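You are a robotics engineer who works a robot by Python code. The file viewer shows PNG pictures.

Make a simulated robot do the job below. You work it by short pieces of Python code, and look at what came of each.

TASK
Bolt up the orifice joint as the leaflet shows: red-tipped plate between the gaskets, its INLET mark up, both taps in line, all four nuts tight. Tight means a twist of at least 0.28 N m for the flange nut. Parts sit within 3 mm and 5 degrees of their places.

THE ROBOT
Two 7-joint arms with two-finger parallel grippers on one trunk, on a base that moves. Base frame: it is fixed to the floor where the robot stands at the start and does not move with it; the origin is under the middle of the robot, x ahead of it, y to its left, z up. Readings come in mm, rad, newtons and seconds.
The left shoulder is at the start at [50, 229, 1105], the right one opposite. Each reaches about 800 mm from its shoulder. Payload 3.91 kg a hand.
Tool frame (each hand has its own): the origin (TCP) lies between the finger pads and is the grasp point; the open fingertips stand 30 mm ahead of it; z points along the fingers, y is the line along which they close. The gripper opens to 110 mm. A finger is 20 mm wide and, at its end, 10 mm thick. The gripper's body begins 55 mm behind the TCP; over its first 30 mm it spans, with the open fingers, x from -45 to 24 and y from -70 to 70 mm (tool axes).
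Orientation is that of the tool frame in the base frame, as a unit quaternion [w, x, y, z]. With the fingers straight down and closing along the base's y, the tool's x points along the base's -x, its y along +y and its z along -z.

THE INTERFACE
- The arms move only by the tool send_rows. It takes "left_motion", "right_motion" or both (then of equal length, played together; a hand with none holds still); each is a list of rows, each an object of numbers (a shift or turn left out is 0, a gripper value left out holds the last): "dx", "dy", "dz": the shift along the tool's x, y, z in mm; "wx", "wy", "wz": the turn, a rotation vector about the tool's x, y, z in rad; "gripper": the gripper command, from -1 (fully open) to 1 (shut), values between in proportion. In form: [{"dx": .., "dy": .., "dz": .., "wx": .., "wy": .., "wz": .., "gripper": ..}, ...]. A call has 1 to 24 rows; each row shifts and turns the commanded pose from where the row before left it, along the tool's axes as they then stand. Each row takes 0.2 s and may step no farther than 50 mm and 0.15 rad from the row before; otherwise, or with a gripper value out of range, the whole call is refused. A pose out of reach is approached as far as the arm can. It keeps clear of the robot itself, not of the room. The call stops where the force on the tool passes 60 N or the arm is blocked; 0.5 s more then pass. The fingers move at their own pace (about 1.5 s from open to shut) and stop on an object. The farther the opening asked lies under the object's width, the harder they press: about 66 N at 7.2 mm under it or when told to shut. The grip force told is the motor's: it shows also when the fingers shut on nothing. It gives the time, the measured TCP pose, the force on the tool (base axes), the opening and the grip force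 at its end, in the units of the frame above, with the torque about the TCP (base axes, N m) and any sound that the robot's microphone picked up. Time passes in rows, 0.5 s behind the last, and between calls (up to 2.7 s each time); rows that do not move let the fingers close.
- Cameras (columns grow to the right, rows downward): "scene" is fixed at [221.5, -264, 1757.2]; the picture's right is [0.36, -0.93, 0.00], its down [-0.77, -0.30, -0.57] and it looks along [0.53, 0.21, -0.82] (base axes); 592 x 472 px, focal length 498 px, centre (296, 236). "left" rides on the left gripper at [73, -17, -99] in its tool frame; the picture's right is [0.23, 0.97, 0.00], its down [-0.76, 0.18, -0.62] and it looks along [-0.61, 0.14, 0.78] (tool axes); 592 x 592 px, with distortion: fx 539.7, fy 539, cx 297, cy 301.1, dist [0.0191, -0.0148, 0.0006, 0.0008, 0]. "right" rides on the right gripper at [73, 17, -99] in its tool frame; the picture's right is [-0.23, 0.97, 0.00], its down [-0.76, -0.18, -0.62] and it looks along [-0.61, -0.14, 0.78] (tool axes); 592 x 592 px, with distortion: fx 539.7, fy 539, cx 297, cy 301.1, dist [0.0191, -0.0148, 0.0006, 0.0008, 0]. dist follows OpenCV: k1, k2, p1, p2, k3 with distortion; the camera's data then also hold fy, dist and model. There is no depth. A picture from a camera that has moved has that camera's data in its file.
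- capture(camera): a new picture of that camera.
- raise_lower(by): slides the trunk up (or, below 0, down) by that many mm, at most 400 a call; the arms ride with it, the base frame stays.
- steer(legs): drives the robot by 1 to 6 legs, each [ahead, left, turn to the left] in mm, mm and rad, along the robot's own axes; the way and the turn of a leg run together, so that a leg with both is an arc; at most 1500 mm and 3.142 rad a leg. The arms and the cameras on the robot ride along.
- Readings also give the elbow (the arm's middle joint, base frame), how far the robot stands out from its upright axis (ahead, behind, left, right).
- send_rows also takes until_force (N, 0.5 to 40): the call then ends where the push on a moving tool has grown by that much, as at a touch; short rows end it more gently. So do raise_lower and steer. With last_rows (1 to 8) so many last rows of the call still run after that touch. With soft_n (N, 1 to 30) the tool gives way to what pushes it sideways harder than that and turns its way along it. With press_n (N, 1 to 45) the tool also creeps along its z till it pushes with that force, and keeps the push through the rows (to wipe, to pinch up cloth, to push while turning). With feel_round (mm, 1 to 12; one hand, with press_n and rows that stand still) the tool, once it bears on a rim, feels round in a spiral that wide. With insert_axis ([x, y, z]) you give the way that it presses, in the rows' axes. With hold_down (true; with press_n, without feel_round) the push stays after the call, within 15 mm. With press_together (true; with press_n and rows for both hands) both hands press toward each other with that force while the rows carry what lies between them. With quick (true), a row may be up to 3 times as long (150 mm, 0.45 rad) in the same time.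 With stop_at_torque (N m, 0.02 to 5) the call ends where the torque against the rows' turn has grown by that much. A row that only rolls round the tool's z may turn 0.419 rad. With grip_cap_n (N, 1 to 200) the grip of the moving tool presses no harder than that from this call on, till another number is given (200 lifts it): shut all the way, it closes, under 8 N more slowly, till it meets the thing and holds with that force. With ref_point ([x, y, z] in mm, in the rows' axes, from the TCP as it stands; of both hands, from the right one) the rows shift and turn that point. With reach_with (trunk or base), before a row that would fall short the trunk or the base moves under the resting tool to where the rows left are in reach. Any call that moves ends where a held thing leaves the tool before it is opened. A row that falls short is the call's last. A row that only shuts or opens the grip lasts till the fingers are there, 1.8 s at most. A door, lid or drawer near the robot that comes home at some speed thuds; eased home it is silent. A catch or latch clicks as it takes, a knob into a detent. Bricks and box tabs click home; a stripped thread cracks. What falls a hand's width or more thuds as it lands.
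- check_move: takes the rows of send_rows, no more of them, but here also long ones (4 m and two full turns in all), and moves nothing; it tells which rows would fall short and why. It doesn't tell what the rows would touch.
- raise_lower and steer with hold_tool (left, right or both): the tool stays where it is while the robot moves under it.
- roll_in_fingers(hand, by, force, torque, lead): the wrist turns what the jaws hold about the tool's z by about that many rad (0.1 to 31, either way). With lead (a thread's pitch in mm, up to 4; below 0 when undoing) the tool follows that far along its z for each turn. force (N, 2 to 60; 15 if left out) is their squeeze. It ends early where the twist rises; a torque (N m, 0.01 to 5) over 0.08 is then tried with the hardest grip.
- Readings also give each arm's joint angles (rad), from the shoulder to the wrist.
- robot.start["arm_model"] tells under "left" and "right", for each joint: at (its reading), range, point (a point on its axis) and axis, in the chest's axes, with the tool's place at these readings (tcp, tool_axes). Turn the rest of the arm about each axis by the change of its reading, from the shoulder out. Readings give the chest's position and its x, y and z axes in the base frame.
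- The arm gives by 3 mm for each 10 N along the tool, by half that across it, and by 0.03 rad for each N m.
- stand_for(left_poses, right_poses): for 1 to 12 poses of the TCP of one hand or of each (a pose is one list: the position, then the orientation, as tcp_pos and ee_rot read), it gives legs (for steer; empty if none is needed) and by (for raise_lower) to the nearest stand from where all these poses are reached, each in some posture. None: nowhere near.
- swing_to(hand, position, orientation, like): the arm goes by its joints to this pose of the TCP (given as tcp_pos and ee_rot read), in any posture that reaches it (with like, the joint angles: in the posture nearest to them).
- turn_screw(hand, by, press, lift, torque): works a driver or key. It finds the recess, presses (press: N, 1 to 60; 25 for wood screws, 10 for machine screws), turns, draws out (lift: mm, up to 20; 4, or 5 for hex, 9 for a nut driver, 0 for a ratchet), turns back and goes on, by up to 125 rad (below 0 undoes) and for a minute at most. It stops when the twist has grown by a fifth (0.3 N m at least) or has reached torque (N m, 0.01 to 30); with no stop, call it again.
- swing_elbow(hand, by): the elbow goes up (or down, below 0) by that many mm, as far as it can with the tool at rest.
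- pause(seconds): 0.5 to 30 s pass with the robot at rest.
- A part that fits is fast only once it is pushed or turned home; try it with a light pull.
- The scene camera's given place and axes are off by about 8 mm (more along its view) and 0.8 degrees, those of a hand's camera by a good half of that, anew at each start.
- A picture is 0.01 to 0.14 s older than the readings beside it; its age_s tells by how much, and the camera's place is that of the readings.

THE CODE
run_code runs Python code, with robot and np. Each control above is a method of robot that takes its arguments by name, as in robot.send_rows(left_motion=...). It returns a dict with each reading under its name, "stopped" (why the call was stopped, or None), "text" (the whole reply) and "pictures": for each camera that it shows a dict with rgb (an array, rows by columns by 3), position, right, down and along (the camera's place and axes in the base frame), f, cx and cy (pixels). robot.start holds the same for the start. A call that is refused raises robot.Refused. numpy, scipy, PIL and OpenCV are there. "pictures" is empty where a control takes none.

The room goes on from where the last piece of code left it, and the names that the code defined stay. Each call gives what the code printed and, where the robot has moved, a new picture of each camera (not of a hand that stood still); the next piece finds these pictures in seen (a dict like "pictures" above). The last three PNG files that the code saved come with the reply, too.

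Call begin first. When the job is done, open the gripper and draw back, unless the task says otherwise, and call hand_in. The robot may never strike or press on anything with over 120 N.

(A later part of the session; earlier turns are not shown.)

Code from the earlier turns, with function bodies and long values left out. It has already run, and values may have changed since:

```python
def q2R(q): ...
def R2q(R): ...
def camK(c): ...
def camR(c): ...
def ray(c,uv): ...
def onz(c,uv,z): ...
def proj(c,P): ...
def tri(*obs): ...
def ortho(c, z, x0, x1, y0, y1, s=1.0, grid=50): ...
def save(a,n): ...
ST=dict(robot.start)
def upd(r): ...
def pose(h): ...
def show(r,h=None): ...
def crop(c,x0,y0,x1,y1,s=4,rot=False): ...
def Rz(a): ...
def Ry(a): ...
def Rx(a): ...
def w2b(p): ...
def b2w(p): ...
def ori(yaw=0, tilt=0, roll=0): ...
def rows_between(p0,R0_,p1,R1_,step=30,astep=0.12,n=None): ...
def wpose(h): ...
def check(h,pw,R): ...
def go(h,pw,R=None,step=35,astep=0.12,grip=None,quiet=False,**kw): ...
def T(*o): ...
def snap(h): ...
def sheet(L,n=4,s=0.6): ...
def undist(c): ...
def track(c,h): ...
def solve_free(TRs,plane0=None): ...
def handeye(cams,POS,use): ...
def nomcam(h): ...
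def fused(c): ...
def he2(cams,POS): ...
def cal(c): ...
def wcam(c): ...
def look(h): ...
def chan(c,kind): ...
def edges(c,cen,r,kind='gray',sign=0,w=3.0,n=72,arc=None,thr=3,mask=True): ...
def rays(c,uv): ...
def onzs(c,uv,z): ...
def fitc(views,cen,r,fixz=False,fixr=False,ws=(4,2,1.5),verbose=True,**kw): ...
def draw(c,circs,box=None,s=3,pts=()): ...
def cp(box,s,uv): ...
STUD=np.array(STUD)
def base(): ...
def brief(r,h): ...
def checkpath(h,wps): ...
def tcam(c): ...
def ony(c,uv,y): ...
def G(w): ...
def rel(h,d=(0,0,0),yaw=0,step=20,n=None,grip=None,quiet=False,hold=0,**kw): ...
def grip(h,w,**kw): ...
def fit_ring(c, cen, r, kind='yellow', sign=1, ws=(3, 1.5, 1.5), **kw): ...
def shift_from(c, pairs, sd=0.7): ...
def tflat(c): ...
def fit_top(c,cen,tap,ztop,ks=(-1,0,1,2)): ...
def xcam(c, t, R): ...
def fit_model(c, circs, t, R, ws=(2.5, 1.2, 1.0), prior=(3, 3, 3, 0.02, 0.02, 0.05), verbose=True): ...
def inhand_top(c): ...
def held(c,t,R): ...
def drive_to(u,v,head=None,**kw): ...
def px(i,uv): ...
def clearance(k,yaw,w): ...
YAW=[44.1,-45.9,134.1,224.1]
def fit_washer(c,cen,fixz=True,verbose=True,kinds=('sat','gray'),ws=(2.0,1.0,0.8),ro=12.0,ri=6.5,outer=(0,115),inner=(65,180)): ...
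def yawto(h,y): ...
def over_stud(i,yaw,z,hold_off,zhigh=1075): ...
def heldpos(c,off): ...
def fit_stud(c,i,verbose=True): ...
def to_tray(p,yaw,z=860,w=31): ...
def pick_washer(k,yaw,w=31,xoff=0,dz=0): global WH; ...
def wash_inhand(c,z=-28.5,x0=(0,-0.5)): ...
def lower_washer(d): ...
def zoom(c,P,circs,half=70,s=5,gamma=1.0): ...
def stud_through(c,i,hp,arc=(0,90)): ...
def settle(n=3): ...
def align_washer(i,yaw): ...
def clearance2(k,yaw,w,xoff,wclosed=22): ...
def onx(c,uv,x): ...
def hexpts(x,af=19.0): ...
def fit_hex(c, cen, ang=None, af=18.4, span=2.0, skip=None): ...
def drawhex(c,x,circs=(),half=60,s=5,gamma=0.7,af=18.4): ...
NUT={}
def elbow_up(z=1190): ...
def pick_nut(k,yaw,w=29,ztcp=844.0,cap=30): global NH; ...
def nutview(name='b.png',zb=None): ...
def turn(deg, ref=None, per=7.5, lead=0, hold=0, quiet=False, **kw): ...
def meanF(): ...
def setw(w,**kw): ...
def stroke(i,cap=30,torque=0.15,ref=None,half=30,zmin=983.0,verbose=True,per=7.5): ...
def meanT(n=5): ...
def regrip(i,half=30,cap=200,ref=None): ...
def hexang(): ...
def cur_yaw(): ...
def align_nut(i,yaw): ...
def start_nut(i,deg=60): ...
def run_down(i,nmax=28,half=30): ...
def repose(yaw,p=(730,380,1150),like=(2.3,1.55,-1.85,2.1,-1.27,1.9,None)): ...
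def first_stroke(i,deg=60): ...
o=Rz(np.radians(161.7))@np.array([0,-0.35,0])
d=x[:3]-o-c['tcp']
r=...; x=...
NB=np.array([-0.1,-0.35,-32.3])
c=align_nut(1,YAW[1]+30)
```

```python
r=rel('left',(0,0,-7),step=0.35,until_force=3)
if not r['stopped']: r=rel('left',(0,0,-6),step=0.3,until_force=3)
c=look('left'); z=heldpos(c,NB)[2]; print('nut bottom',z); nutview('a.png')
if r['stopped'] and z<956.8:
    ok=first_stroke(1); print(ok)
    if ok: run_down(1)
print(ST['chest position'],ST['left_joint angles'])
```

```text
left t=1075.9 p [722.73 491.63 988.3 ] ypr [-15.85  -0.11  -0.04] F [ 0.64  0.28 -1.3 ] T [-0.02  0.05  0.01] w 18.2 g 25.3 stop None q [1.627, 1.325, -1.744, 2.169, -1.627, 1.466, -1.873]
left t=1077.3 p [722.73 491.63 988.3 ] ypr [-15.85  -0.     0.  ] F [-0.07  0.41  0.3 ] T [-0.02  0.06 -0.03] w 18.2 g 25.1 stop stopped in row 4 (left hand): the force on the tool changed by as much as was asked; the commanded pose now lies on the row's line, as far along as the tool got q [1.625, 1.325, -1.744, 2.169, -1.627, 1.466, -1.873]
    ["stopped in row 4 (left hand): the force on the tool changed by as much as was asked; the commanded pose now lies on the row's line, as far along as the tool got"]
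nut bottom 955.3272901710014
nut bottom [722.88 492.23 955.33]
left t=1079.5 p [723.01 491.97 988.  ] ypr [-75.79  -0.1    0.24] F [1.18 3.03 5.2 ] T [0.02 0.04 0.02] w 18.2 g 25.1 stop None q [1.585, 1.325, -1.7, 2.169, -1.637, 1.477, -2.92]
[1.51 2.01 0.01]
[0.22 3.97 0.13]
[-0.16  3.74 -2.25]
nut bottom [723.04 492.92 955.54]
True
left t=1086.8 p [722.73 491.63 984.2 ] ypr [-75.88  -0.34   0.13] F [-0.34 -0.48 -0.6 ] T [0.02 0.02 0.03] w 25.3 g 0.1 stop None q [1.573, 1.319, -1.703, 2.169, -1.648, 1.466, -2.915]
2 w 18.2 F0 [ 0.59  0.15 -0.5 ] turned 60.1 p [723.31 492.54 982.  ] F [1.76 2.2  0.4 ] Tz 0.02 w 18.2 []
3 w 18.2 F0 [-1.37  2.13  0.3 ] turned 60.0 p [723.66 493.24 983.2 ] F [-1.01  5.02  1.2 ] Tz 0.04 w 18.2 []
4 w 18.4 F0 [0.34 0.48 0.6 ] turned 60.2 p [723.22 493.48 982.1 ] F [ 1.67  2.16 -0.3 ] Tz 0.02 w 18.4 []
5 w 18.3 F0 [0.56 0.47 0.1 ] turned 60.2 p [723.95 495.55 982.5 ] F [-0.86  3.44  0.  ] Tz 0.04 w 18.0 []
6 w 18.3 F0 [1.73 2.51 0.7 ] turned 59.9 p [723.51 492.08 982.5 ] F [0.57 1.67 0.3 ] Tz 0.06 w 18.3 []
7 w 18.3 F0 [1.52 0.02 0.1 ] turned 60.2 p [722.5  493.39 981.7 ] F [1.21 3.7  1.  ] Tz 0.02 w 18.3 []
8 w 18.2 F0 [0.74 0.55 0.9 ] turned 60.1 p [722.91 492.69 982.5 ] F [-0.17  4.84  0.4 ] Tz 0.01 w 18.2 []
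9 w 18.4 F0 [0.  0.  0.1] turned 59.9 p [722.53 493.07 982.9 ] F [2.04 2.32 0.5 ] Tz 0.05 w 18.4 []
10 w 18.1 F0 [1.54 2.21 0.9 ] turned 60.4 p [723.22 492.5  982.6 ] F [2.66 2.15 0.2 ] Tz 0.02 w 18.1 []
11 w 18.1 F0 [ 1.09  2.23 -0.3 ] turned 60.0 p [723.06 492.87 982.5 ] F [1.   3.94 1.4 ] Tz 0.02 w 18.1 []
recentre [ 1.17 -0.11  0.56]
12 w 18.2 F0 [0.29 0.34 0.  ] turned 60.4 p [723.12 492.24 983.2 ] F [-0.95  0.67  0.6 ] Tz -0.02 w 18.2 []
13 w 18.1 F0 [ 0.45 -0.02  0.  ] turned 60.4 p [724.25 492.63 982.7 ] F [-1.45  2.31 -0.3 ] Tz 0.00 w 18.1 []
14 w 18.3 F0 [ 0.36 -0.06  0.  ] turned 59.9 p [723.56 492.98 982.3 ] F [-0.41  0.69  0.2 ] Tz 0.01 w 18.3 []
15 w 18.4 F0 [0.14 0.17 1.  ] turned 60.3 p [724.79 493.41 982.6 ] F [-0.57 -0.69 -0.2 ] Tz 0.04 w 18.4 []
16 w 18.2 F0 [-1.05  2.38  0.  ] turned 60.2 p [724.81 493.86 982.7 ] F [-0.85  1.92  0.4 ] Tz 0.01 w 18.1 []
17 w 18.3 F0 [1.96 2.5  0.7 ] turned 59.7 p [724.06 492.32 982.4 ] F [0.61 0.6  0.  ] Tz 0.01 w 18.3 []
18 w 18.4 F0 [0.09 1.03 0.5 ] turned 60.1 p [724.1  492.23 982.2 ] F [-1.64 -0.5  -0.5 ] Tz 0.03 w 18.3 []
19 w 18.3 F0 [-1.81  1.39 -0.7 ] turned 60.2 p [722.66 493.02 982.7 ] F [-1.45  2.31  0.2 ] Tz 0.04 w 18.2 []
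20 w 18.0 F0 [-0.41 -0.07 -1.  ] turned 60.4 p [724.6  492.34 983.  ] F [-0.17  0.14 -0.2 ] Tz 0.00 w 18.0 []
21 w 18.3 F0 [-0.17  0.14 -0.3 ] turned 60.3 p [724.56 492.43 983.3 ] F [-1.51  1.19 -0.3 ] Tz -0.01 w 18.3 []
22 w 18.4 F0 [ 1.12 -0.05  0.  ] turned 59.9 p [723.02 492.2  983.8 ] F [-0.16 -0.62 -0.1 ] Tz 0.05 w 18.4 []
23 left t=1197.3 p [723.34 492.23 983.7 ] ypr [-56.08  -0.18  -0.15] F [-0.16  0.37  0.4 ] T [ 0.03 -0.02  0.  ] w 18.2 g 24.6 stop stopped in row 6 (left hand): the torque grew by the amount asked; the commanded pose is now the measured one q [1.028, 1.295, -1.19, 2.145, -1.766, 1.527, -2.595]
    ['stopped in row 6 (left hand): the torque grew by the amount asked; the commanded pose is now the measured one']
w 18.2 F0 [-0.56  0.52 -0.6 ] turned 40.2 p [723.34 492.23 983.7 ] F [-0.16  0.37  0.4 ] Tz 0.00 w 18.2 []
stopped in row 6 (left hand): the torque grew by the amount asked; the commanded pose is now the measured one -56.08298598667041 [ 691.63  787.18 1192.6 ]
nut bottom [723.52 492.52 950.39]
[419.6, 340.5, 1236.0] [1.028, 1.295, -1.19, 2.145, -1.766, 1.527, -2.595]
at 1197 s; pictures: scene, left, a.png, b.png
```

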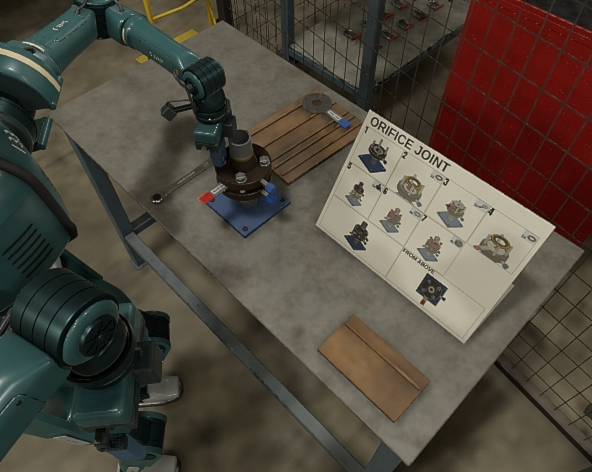

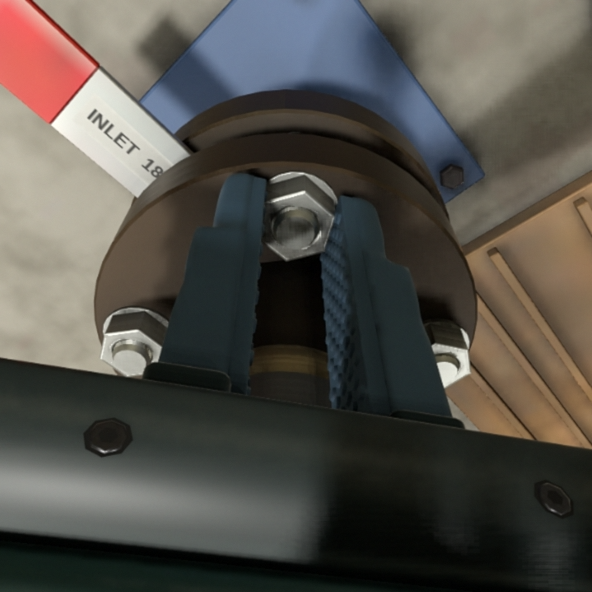

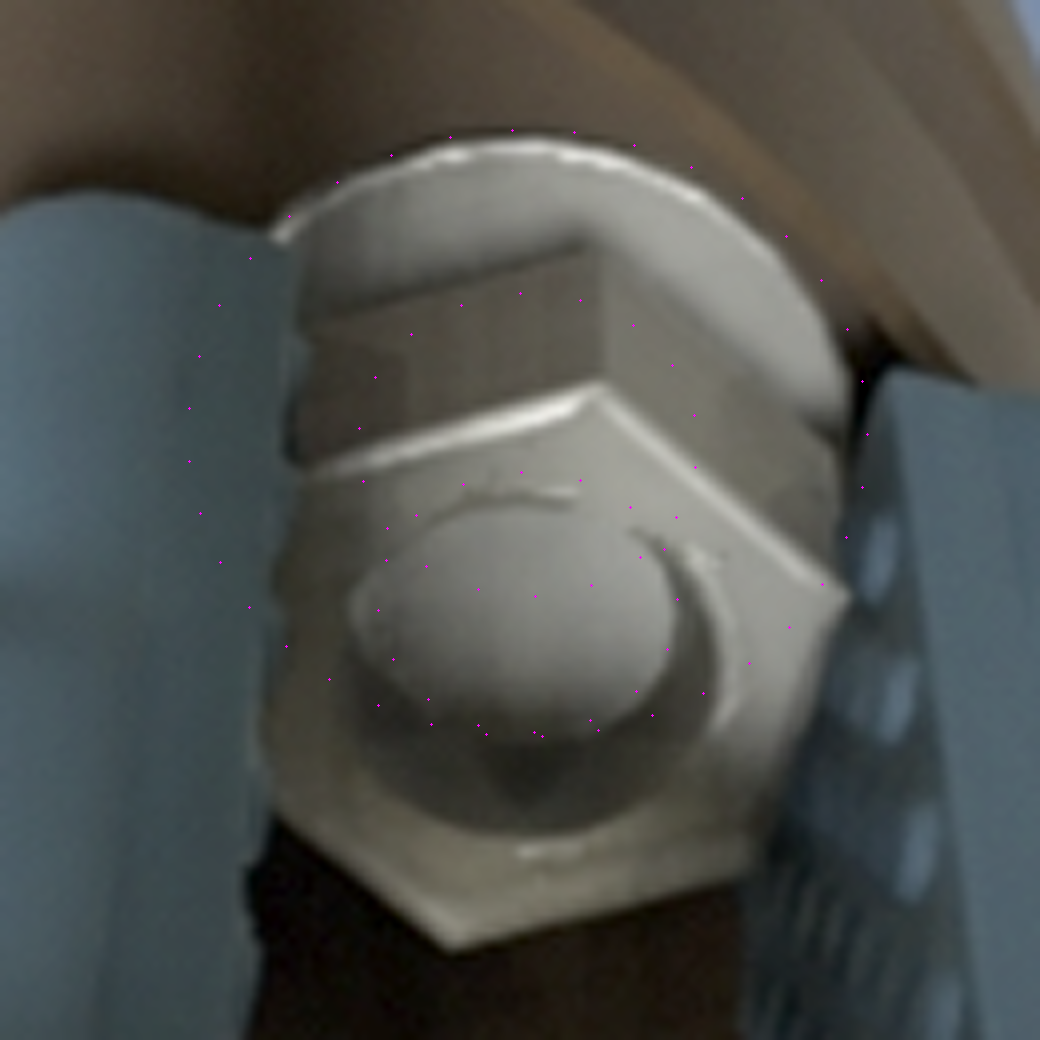

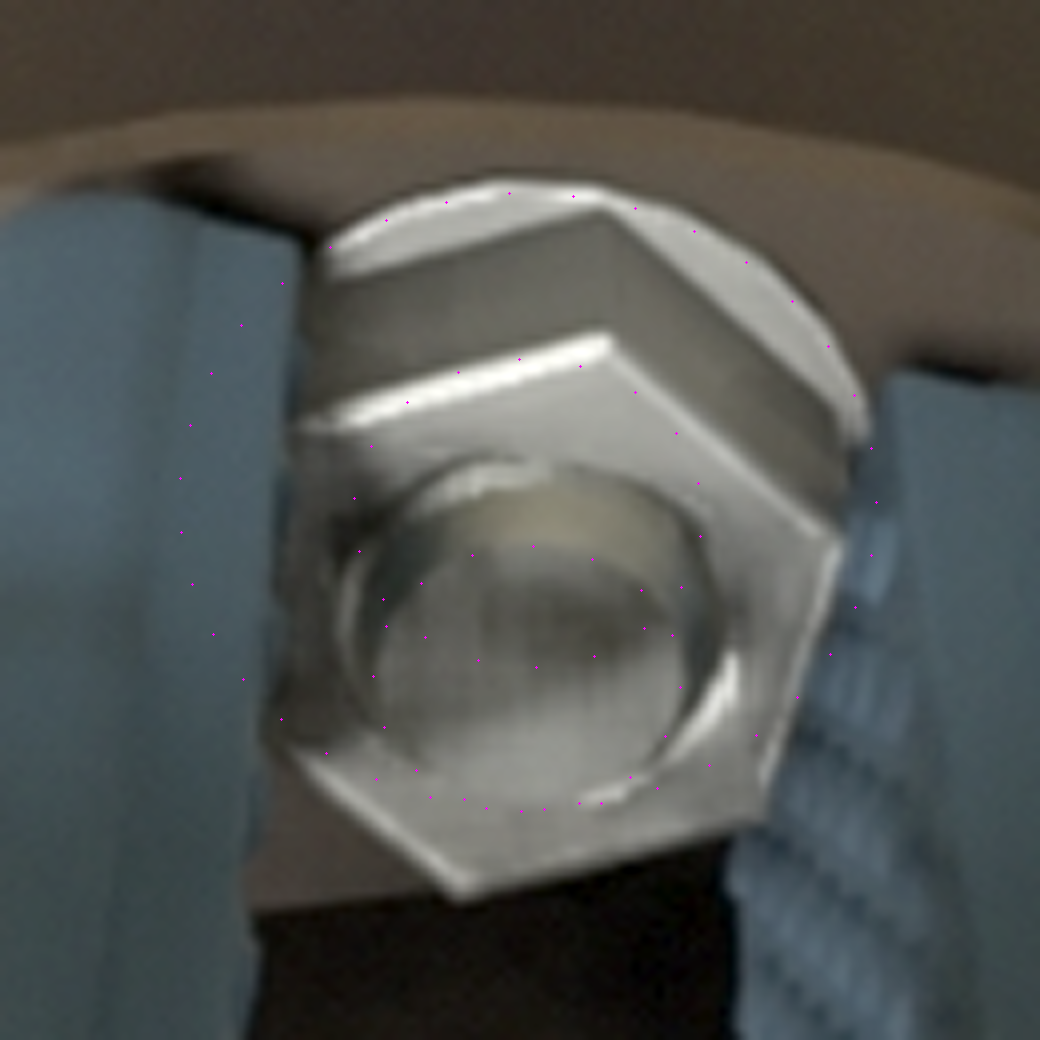

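```python
import inspect
print(wpose('left'), cur_yaw())
print({k:v for k,v in ST.items() if k not in ('pictures','text')} if isinstance(ST,dict) else ST)
```

```text
(array([723.34, 492.23, 983.7 ]), array([-56.08,  -0.18,  -0.15])) -56.08298598667041
{'stopped': 'stopped in row 6 (left hand): the torque grew by the amount asked; the commanded pose is now the measured one', 'clock': 1197.3, 'left_tcp_pos': [860.4, 158.8, 983.7], 'left_ee_rot': [-0.002, 0.642, 0.767, 0.0], 'left_wrist_force': [0.0, 0.4, 0.4], 'left_wrist_torque': [0.02, -0.03, 0.0], 'left_width': 18.2, 'left_finger_force': 24.6, 'left_joint angles': [1.028, 1.295, -1.19, 2.145, -1.766, 1.527, -2.595], 'left_elbow': [950.3, 441.5, 1192.6], 'right_tcp_pos': [304.9, -42.5, 1218.7], 'right_ee_rot': [0.003, 0.528, 0.849, 0.001], 'right_wrist_force': [-0.5, -0.4, -0.7], 'right_wrist_torque': [-0.02, 0.02, 0.03], 'right_width': 109.9, 'right_finger_force': 0.1, 'right_joint angles': [-0.339, 1.983, 0.874, 2.244, -0.953, 1.682, -2.185], 'right_elbow': [12.8, 20.6, 1365.7], 'trunk travel left (down, up)': [-457.0, 46.0], 'robot x, y, heading': [419.6, 340.8, -1.113], 'stands out': [407.0, 295.0, 589.0, 577.0], 'chest position': [419.6, 340.5, 1236.0], 'chest axes': [[0.4419, -0.8971, 0.0], [0.8971, 0.4419, 0.0], [0.0, 0.0, 1.0]], 'arm_model': {'left': {'at': [2.01481, 0.35046, -1.37549, 1.2692, -1.24425, 2.00992, -2.10696], 'range': [[-1.15192, 2.96706], [-0.40143, 2.56563], [-2.56563, 2.56563], [0.03491, 2.51327], [-2.86234, 2.86234], [-2.00713, 2.00713], [-3.00197, 3.00197]], 'point': [[50.0, 164.6, 0.0], [50.0, 229.0, 0.0], [128.9, 260.9, 37.5], [317.3, 317.0, 131.5], [376.6, 254.3, 178.1], [471.0, 95.7, 264.9], [471.0, 95.6, 209.9]], 'axis': [[0.0, -1.0, 0.0], [-0.4296, 0.0, 0.903], [-0.8481, -0.3433, -0.4035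], [0.4816, -0.1823, -0.8572], [-0.4626, 0.7778, -0.4254], [0.8595, 0.5111, -0.0001], [0.0, 0.0002, 1.0]], 'slides': [False, False, False, False, False, False, False], 'tcp': [471.0, 95.6, 74.9], 'tool_axes': [[-1.0, -0.0004, 0.0], [-0.0004, 1.0, -0.0002], [0.0, -0.0002, -1.0]]}, 'right': {'at': [-0.18326, 2.22058, 0.65066, 2.09457, -0.8231, 1.55701, -2.3438], 'range': [[-1.15192, 2.96706], [-0.40143, 2.56563], [-2.56563, 2.56563], [0.03491, 2.51327], [-2.86234, 2.86234], [-2.00713, 2.00713], [-3.00197, 3.00197]], 'point': [[50.0, -164.6, 0.0], [50.0, -229.0, 0.0], [60.3, -303.1, 55.3], [101.6, -468.5, 191.0], [179.3, -410.0, 203.4], [321.8, -264.0, 200.8], [321.8, -263.9, 145.8]], 'axis': [[0.0, -1.0, 0.0], [-0.9832, 0.0, 0.1823], [0.1103, -0.7963, 0.5948], [-0.48, 0.4814, 0.7334], [0.6985, 0.7155, -0.0125], [-0.7155, 0.6986, 0.0003], [0.0007, 0.0011, -1.0]], 'slides': [False, False, False, False, False, False, False], 'tcp': [321.9, -263.8, 10.8], 'tool_axes': [[-1.0, 0.0003, -0.0007], [0.0003, 1.0, 0.0011], [0.0007, 0.0011, -1.0]]}}, "right joints allow a turn about the tool's z of": [5.585, -0.873], 'right hand out of reach, approached as far as the arm can': 'row 4 (row 4: joint 7 at its end (1 is at the shoulder); short by 12.0 mm and 0.087 rad)', "left joints allow a turn about the tool's z of": [0.349, -5.585], 'cut short': 'leg 2', 'left_mean force': [0.2, -0.01, 0.21], 'right_mean force': [-0.04, 0.0, -0.17], 'stopped in row 16 (left hand)': "the force on the tool changed by as much as was asked; the commanded pose now lies on the row's line, as far along as the tool got", 'stopped in row 15 (left hand)': "the force on the tool changed by as much as was asked; the commanded pose now lies on the row's line, as far along as the tool got", 'stopped in row 11 (left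 hand)': "the force on the tool changed by as much as was asked; the commanded pose now lies on the row's line, as far along as the tool got", 'stopped in row 18 (left hand)': "the force on the tool changed by as much as was asked; the commanded pose now lies on the row's line, as far along as the tool got", 'stopped in row 13 (left hand)': "the force on the tool changed by as much as was asked; the commanded pose now lies on the row's line, as far along as the tool got", 'stopped in row 19 (left hand)': "the force on the tool changed by as much as was asked; the commanded pose now lies on the row's line, as far along as the tool got", 'stopped in row 22 (left hand)': "the force on the tool changed by as much as was asked; the commanded pose now lies on the row's line, as far along as the tool got", 'stopped in row 12 (left hand)': "the force on the tool changed by as much as was asked; the commanded pose now lies on the row's line, as far along as the tool got", 'stopped in row 10 (left hand)': "the force on the tool changed by as much as was asked; the commanded pose now lies on the row's line, as far along as the tool got", 'stopped in row 14 (left hand)': "the force on the tool changed by as much as was asked; the commanded pose now lies on the row's line, as far along as the tool got", 'stopped in row 3 (left hand)': 'the torque grew by the amount asked; the commanded pose is now the measured one', 'stopped in row 7 (left hand)': 'the torque grew by the amount asked; the commanded pose is now the measured one', 'left hand out of reach, approached as far as the arm can': 'row 1 (row 1: joint 1, 2 at its end (1 is at the shoulder); short by 12.0 mm and 0.017 rad)', 'stopped in row 8 (left hand)': 'the torque grew by the amount asked; the commanded pose is now the measured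 one', 'stopped in row 4 (left hand)': "the force on the tool changed by as much as was asked; the commanded pose now lies on the row's line, as far along as the tool got", 'stopped in row 6 (left hand)': 'the torque grew by the amount asked; the commanded pose is now the measured one'}
at 1197 s; pictures: none, as the robot has not moved
```

```python
c=look('left'); save(c['rgb'],'a.png')
```

```text
at 1197 s; pictures: a.png
```

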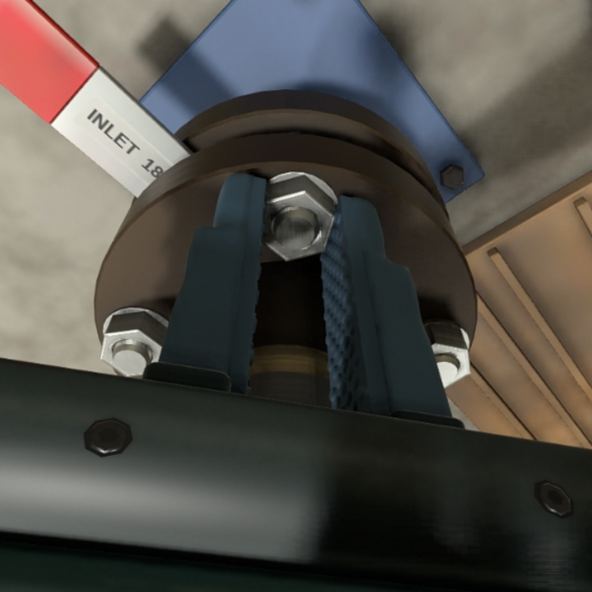

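```python
def snd(r): return [l for l in r['text'].split('\n') if any(k in l.lower() for k in ('sound','heard','crack','microphone'))]
def finish(i,torque=0.3,per=2.5,half=30):
    r=setw(0,grip_cap_n=200); w=r['left_width']; y0=cur_yaw(); F0=b2w(r['left_wrist_force']); T0=r['left_wrist_torque'][2]
    d=y0-(YAW[i]-half)
    d=(d+180)%360-180
    if d<2: print('at the end already'); return None
    r=turn(d,per=per,lead=1.0,stop_at_torque=torque,quiet=True)
    print('w',w,'F0',F0,'T0',T0,'turned %.1f of %.1f'%((y0-cur_yaw()+180)%360-180,d),'p',wpose('left')[0],'F',b2w(r['left_wrist_force']),'Tz %.2f'%r['left_wrist_torque'][2],'w',r['left_width'],r['left_finger_force'],snd(r))
    return r['stopped']
print(finish(1))
print(meanT(3))
```

```text
w 18.1 F0 [1.   0.22 0.5 ] T0 0.02 turned 19.2 of 19.8 p [723.16 492.14 983.7 ] F [ 0.25 -0.33 -0.2 ] Tz 0.21 w 18.1 65.5 []
None
(0.053, array([-0.43, -0.18, -0.13]))
at 1202 s; pictures: scene, left
```

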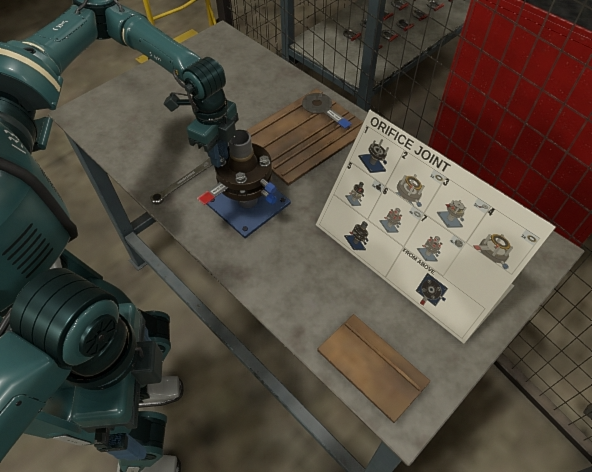

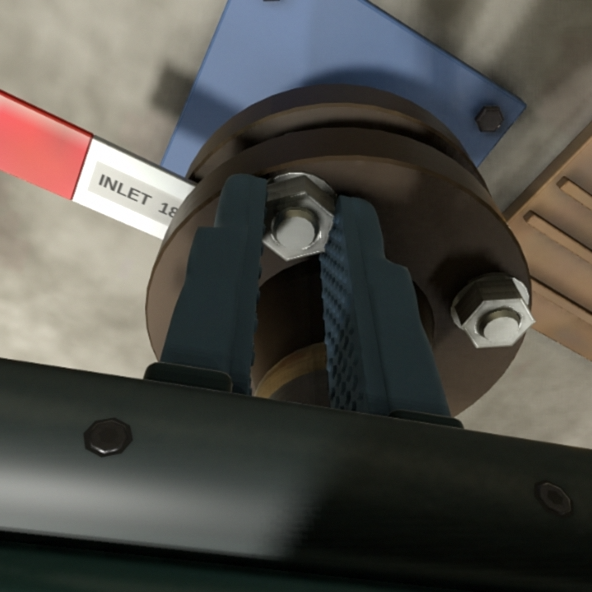

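```python
def dyaw(a): return (a+180)%360-180
def regrip2(i,half=30,cap=200):
    setw(25.5); back=dyaw(YAW[i]+half-cur_yaw()); r=turn(-back,per=15,quiet=True,hold=1)
    Fo=b2w(r['left_wrist_force'])
    if r['stopped'] or np.linalg.norm(Fo)>4: print('contact when open',Fo,r['stopped']); return False
    return True
if regrip2(1): print(finish(1,0.3))
print(meanT(3))
```

```text
left t=1209.4 p [723.3  492.32 983.6 ] ypr [-53.88  -0.16   0.02] F [ 0.42  0.29 -0.4 ] T [-0.02 -0.02 -0.2 ] w 17.9 g 65.8 stop stopped in row 17 (left hand): the torque grew by the amount asked; the commanded pose is now the measured one q [0.988, 1.29, -1.145, 2.147, -1.773, 1.541, -2.559]
    ['stopped in row 17 (left hand): the torque grew by the amount asked; the commanded pose is now the measured one']
w 18.0 F0 [ 1.21 -0.01 -1.6 ] T0 0.02 turned 37.8 of 59.8 p [723.3  492.32 983.6 ] F [ 0.42  0.29 -0.4 ] Tz -0.20 w 17.9 65.8 []
stopped in row 17 (left hand): the torque grew by the amount asked; the commanded pose is now the measured one
(-0.033, array([ 0.35,  0.11, -0.03]))
at 1211 s; pictures: scene, left
```

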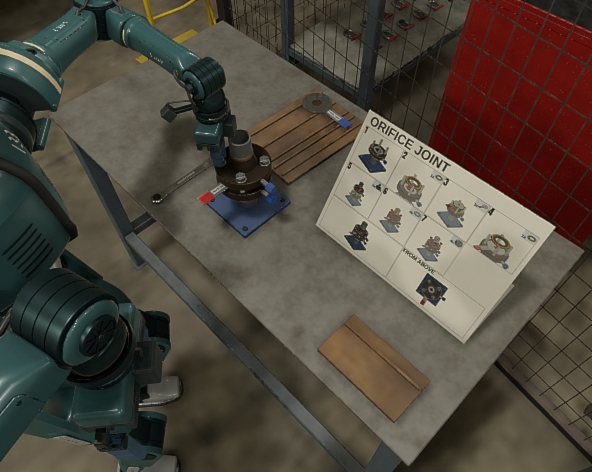

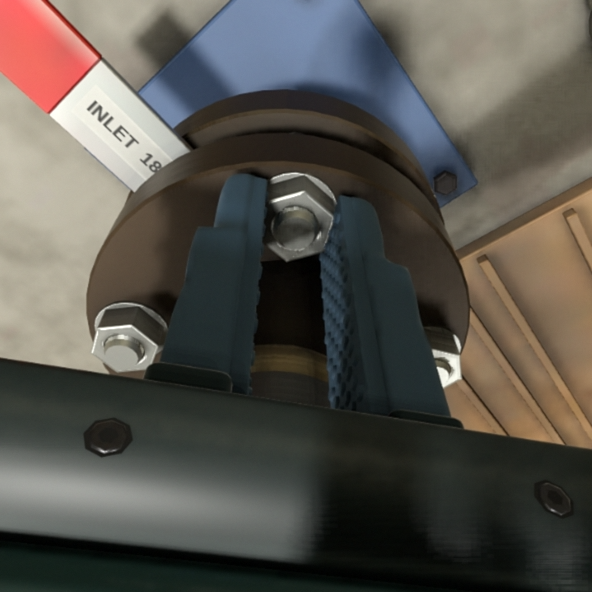

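```python
def steps(i,target,step=5,half=30,guard=0.9,per=2.5):
    out=[]
    while True:
        d=dyaw(cur_yaw()-(YAW[i]-half))
        if d<1.5: break
        s=min(step,d+0.4)
        r=turn(s,per=per,lead=0.5,stop_at_torque=guard,quiet=True)
        out.append((round(cur_yaw(),1),r['left_wrist_torque'][2],r['left_width']))
        if snd(r): print(snd(r))
        if r['stopped'] or snd(r) or r['left_wrist_torque'][2]>=target: break
    print(out,'F',b2w(ST['left_wrist_force']),'p',wpose('left')[0]); return out
o=steps(1,0.4)
print(meanT(2))
```

```text
[(np.float64(-58.0), 0.32, 17.9), (np.float64(-62.7), 0.31, 17.9), (np.float64(-67.8), 0.35, 17.9), (np.float64(-72.7), 0.37, 17.9), (np.float64(-76.4), 0.35, 17.9)] F [ 0.09  0.04 -0.5 ] p [723.12 492.24 983.6 ]
(0.115, array([-0.05, -0.1 , -0.02]))
at 1215 s; pictures: scene, left
```

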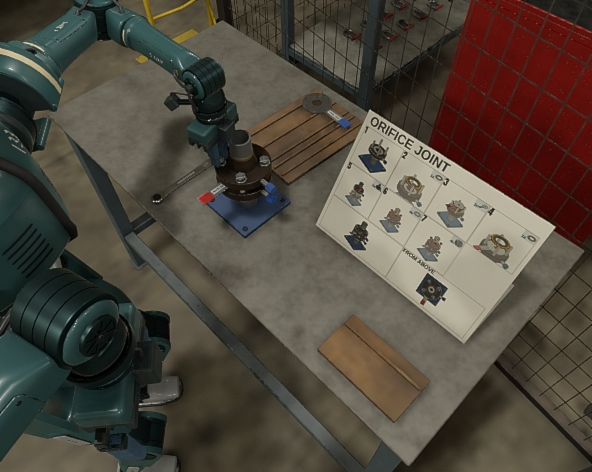

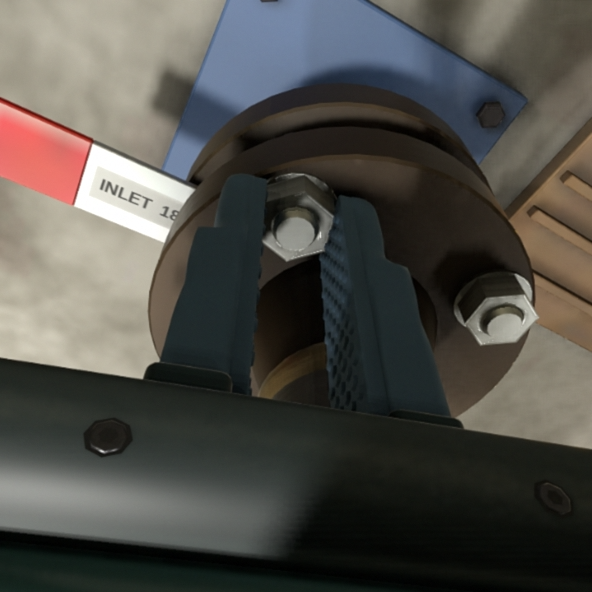

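```python
FL={0:56.1,3:212.8,2:114.1,1:-76.4}
setw(25.5)
rel('left',[0,0,20],step=10,quiet=True,until_force=8)
p,e=wpose('left'); go('left',[p[0],p[1],1078],None,step=25)
print(NB)
def tgt(i,yaw,z):
    o=Rz(np.radians(yaw))@np.r_[NB[:2],0]; return np.r_[STUD[i][:2]-o[:2],z]
print(checkpath('left',[([757,457,1078],ori(20)),(tgt(2,114.1,1078),ori(114.1)),(tgt(2,114.1,983.5),ori(114.1)),(tgt(2,164.1,983.5),ori(164.1))]))
```

```text
left t=1218.4 p [ 723.2   492.05 1078.9 ] ypr [-77.26  -0.09   0.07] F [-0.24  0.55  1.4 ] T [ 0.04 -0.01 -0.01] w 25.7 g 0.1 stop None q [1.189, 1.281, -0.997, 2.164, -1.545, 1.803, -2.939]
[ -0.1   -0.35 -32.3 ]
every row is in reach
at 1218 s; pictures: scene, left
```

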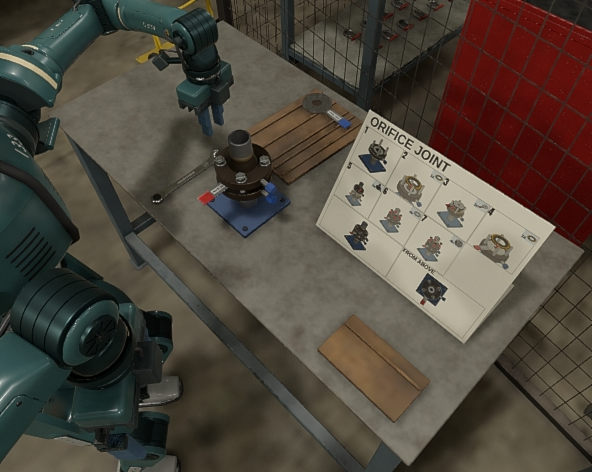

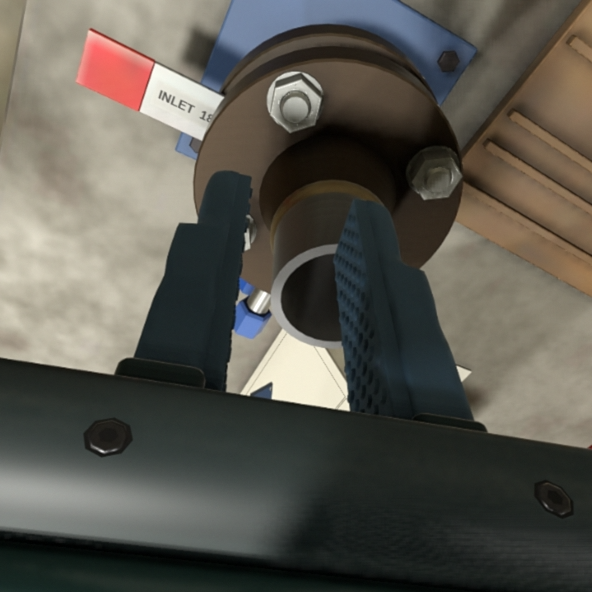

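```python
go('left',[757,457,1078],ori(20),quiet=True)
go('left',tgt(2,114.1,1078),ori(114.1),quiet=True)
r=go('left',tgt(2,114.1,997),ori(114.1),step=15)
```

```text
left t=1226.3 p [791.29 422.83 997.6 ] ypr [113.86   0.16  -0.49] F [ 0.73 -0.66  0.5 ] T [-0.01 -0.01  0.03] w 25.7 g 0.1 stop None q [1.173, 1.021, -1.162, 1.791, -1.763, 1.682, 0.26]
at 1226 s; pictures: scene, left
```

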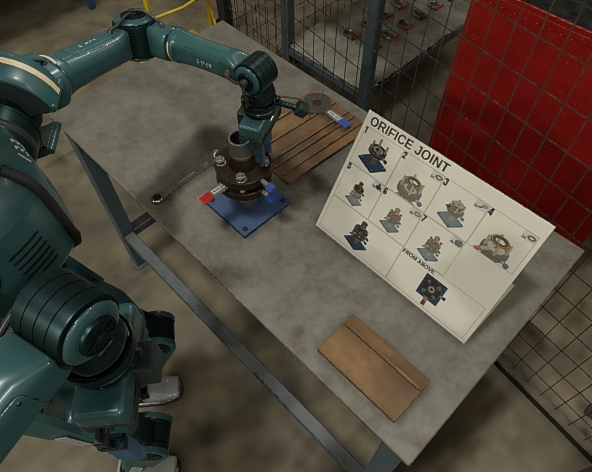

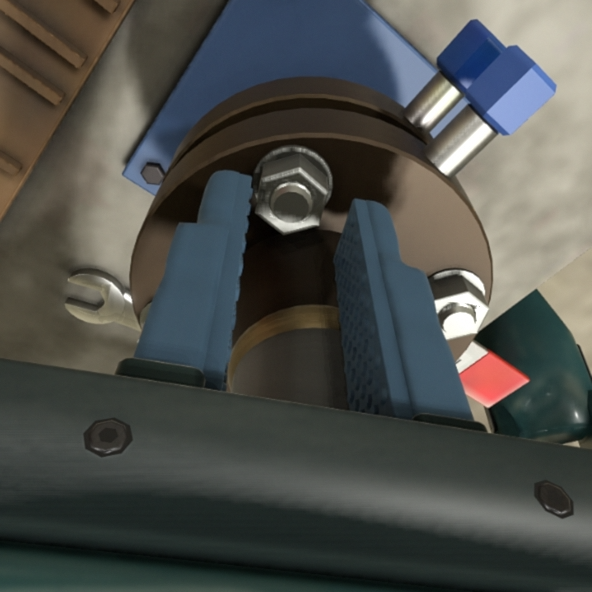

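```python
def seat(i,yaw,z=983.2):
    p,e=wpose('left'); t=tgt(i,yaw,z)
    r=rel('left',t-p,step=5,until_force=6,quiet=True,hold=1)
    print('down',wpose('left'),b2w(r['left_wrist_force']),r['stopped'])
    if r['stopped']: return False
    r=setw(0,grip_cap_n=20); print('w',r['left_width'],'F',meanF(),'T',r['left_wrist_torque'])
    return True
seat(2,114.1)
```

```text
down (array([791.1 , 420.02, 983.4 ]), array([113.78,   0.16,  -0.49])) [-0.58  0.07 -0.4 ] None
w 18.5 F [ 3.46 -0.27  0.1 ] T [-0.08, 0.05, -0.04]
at 1229 s; pictures: scene, left
```

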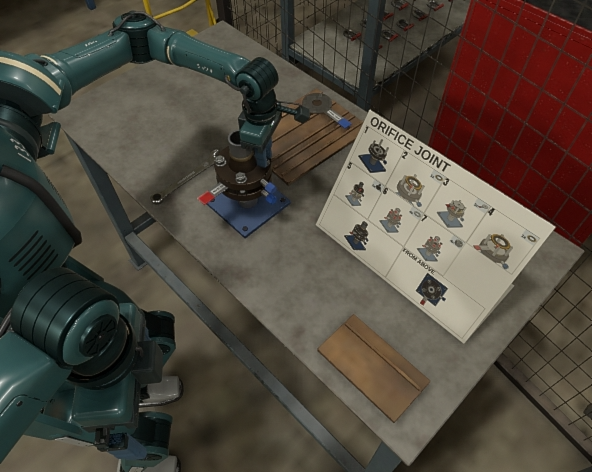

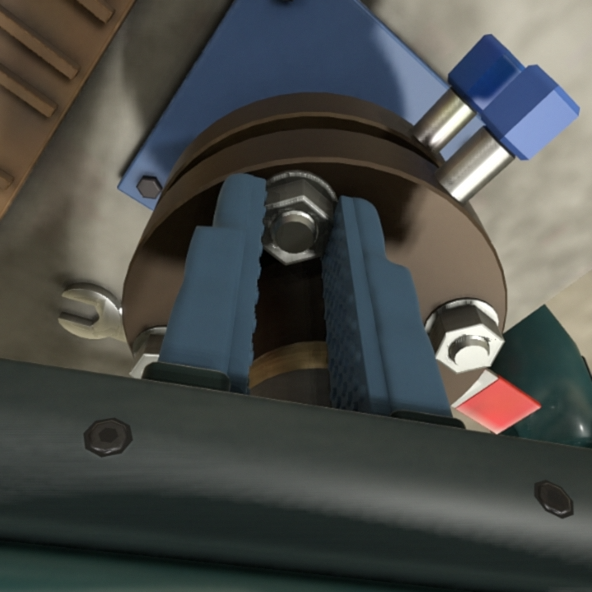

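```python
def centre(i,z=983.2,n=3):
    for k in range(n):
        p,e=wpose('left'); d=tgt(i,cur_yaw(),z)-p
        if np.linalg.norm(d[:2])<0.35 and abs(d[2])<0.6: break
        r=rel('left',d*0.9,step=3,quiet=True,hold=2)
    print('centred',wpose('left')[0],'want',tgt(i,cur_yaw(),z),'F',b2w(ST['left_wrist_force']))
setw(25.5); centre(2)
r=setw(0,grip_cap_n=20); print('w',r['left_width'],'F',meanF(),'T',r['left_wrist_torque'])
print(hexang())
```

```text
centred [791.39 422.11 983.5 ] want [791.52 422.1  983.2 ] F [ 0.37 -0.6   0.  ]
w 18.4 F [ 0.06  0.13 -0.1 ] T [0.02, 0.02, -0.01]
[ -1.16   0.47 -23.91  26.4 ]
at 1232 s; pictures: scene
```

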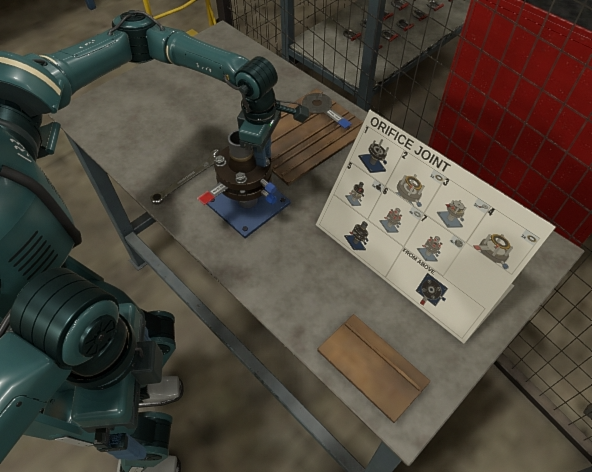

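```python
def tighten(i,target,maxstrokes=3,step=7.5,half=30):
    for k in range(maxstrokes):
        r=setw(0,grip_cap_n=200); print('grip w',r['left_width'],r['left_finger_force'],'F',b2w(r['left_wrist_force']),'Tz',r['left_wrist_torque'][2])
        if r['left_width']>18.6 or np.linalg.norm(b2w(r['left_wrist_force'])[:2])>8: print('odd grip'); return
        out=[]; done=False
        while True:
            d=dyaw(cur_yaw()-(YAW[i]-half))
            if d<1.5: break
            r=turn(min(step,d),per=2.5,lead=0.5,stop_at_torque=1.0,quiet=True)
            out.append((float(round(cur_yaw(),1)),r['left_wrist_torque'][2],r['left_width']))
            if snd(r): print(snd(r))
            if r['stopped'] or snd(r): done=True; break
            if len(out)>=2 and (out[-1][1]+out[-2][1])/2>=target: done=True; break
        print(out,'F',b2w(ST['left_wrist_force']),'p',wpose('left')[0])
        FL[i]=cur_yaw()
        if done or k==maxstrokes-1: return
        if not regrip2(i,half): return
tighten(2,0.36,2)
```

```text
grip w 17.9 59.7 F [-0.41 -0.07  0.5 ] Tz 0.01
[(107.3, 0.26, 17.9), (103.7, 0.29, 17.9)] F [ 2.62 -2.23  0.6 ] p [791.8 422.4 983.5]
grip w 17.9 66.0 F [-0.95 -2.06  0.2 ] Tz -0.03
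[(157.4, 0.28, 17.9), (149.8, 0.32, 17.9), (142.3, 0.35, 17.9), (135.4, 0.38, 17.9)] F [ 2.18 -2.21 -0.3 ] p [791.52 423.04 985.1 ]
at 1241 s; pictures: scene, left
```

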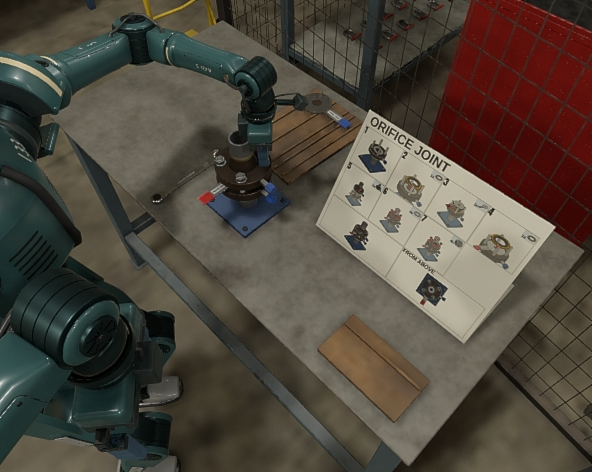

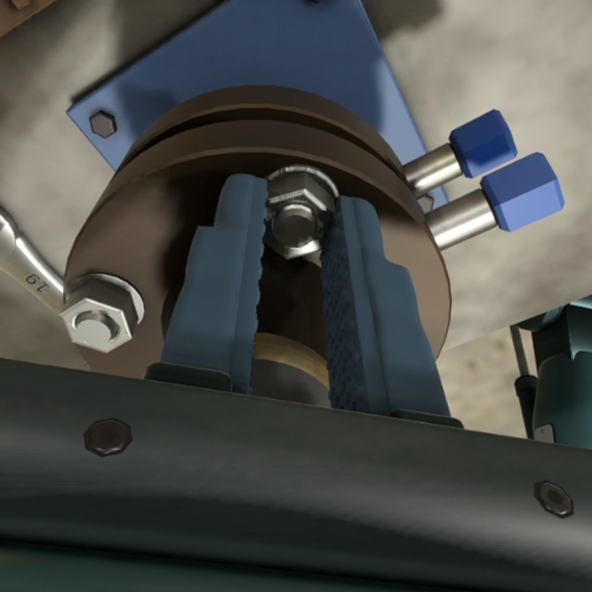

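```python
def leave():
    setw(25.5)
    r=rel('left',[0,0,20],step=10,quiet=True,until_force=8)
    if r['stopped']: return False
    p,e=wpose('left'); go('left',[p[0],p[1],1078],None,step=25,quiet=True); return True
def flatyaw(i):
    y=FL[i]
    while y>YAW[i]+31: y-=60
    while y<=YAW[i]-29: y+=60
    return y
def arrive(i):
    y=flatyaw(i); y0=cur_yaw(); y0=y0 if y0>-100 else y0+360
    p,e=wpose('left'); t=tgt(i,y,1078)
    wps=[((p+t)/2,ori((y0+y)/2)),(t,ori(y)),(tgt(i,y,997),ori(y)),(tgt(i,y,983),ori(YAW[i]+30)),(tgt(i,y,983),ori(YAW[i]-30))]
    txt=checkpath('left',wps); print(y,txt)
    if 'every row is in reach' not in txt: return False
    go('left',wps[0][0],wps[0][1],quiet=True); go('left',t,ori(y),quiet=True)
    r=go('left',tgt(i,y,997),ori(y),step=15)
    return not r['stopped']
def seat(i):
    r=rel('left',[0,0,983.4-wpose('left')[0][2]],step=5,until_force=6,quiet=True,hold=1)
    print('down',wpose('left'),b2w(r['left_wrist_force']),r['stopped'])
    if r['stopped']: return False
    centre(i)
    r=setw(0,grip_cap_n=20); print('w',r['left_width'],'F',meanF(),'T',r['left_wrist_torque'])
    return True
print(FL)
if leave() and arrive(0): seat(0)
```

```text
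{0: 56.1, 3: 212.8, 2: np.float64(135.38044804755035), 1: -76.4}
56.1 every row is in reach
left t=1249.0 p [723.5  420.94 996.5 ] ypr [56.19  0.1   0.33] F [-0.16  0.37 -0.9 ] T [0.01 0.01 0.01] w 25.8 g 0.1 stop None q [1.297, 1.065, -1.276, 2.03, -1.66, 1.681, -0.524]
down (array([722.62, 422.19, 983.4 ]), array([56.66, -0.05,  0.25])) [ 0.12 -0.27  0.1 ] None
centred [723.62 424.38 983.9 ] want [722.42 423.44 983.2 ] F [-0.27 -0.12  0.  ]
w 18.7 F [-2.14  2.07  0.23] T [0.04, -0.01, -0.01]
at 1254 s; pictures: scene, left
```

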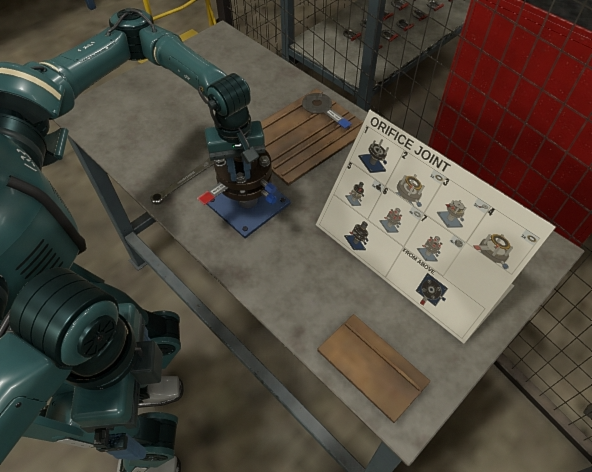

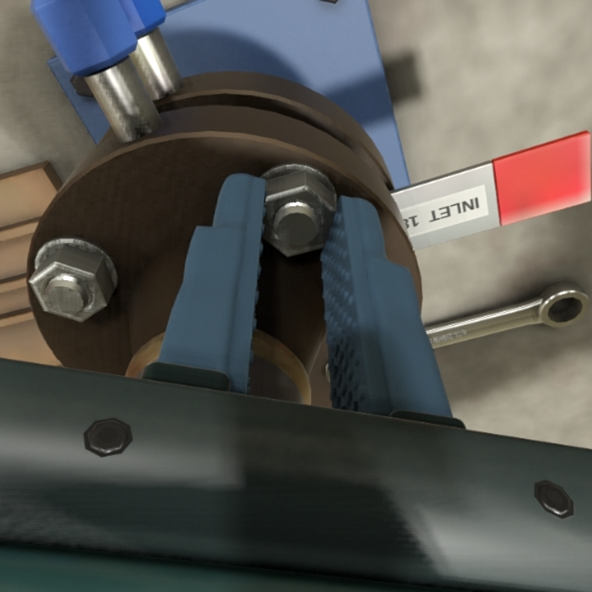

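```python
c=look('left'); print(c['tcp'], wpose('left')[0]); print(hexang())
```

```text
[724.19 423.8  982.11] [723.96 423.11 982.3 ]
[  1.01  -0.25 -22.51  36.06]
at 1254 s; pictures: none, as the robot has not moved
```

```python
c=look('left'); print(c['tcp'])
s=STUD[0]
save(zoom(c,np.r_[s[:2],957],[np.r_[s[:2],961.25,5],np.r_[s[:2],950.4,12]],65,8,0.7),'b.png')
```

```text
[724.19 423.8  982.11]
at 1254 s; pictures: b.png
```

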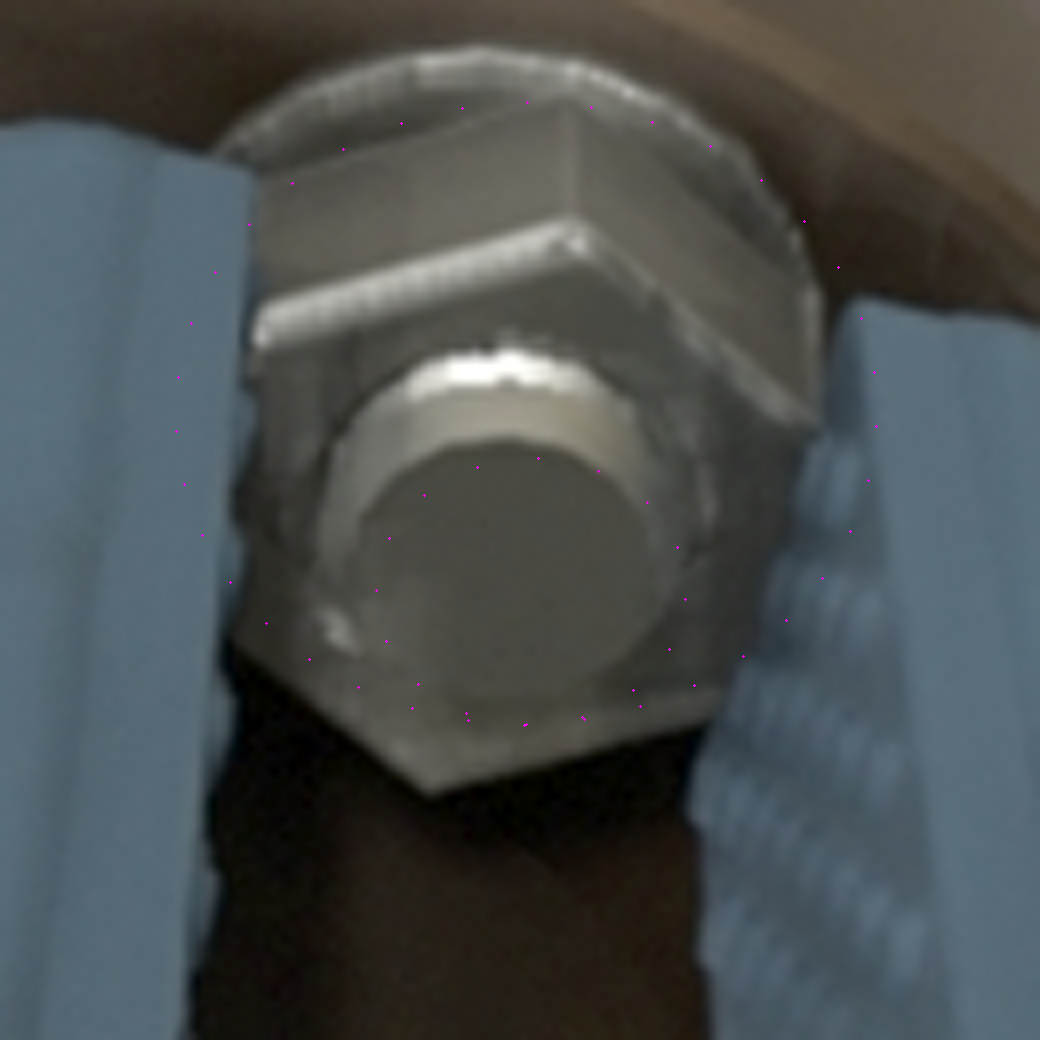

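```python
setw(25.5)
y=np.radians(cur_yaw())
rel('left',np.array([-1.8*np.cos(y)-0.3,-1.8*np.sin(y)+0.3,0]),step=3,quiet=True,hold=2)
r=setw(0,grip_cap_n=20); print('w',r['left_width'],'F',meanF(),'T',r['left_wrist_torque'],wpose('left'))
c=look('left'); print(c['tcp'],hexang()); save(c['rgb'],'a.png')
```

```text
w 18.5 F [0.23 0.2  0.1 ] T [0.01, -0.03, -0.04] (array([722.26, 424.  , 983.3 ]), array([56.55,  0.03,  0.11]))
[723.05 423.82 983.22] [ -0.19  -0.5  -23.62  30.37]
at 1257 s; pictures: scene, a.png
```

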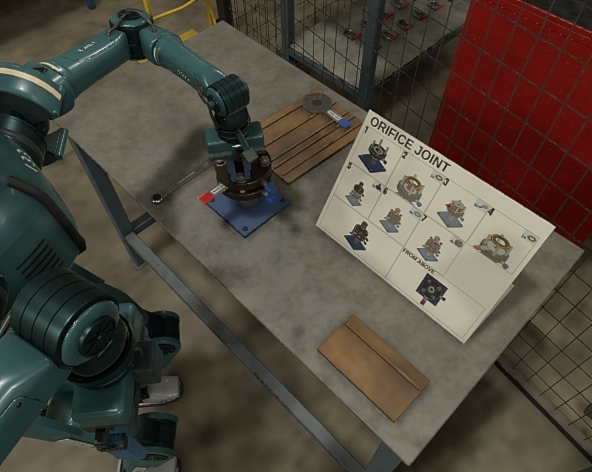

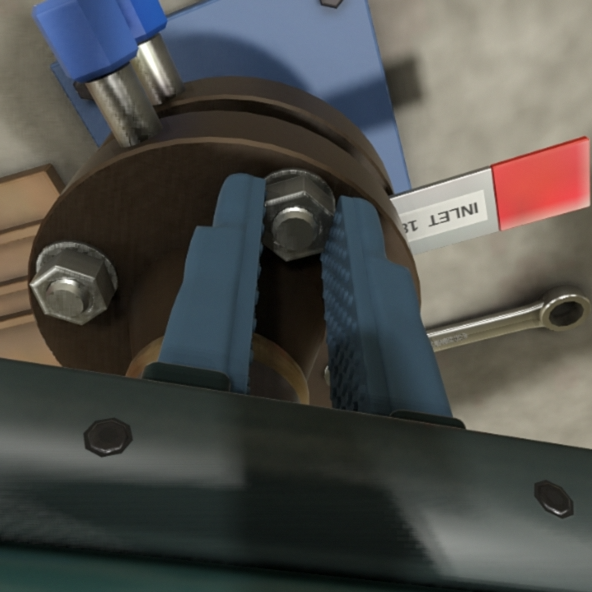

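```python
tighten(0,0.36,2)
print(hexang())
```

```text
grip w 17.8 60.6 F [0.49 0.87 0.  ] Tz 0.03
[(49.8, 0.35, 17.8), (42.2, 0.35, 17.8), (34.4, 0.3, 17.8), (27.2, 0.34, 17.8), (19.5, 0.41, 17.8)] F [ 1.71  2.07 -0.3 ] p [722.26 424.   983.2 ]
[ -0.21  -0.57 -23.54  31.11]
at 1263 s; pictures: scene, left
```

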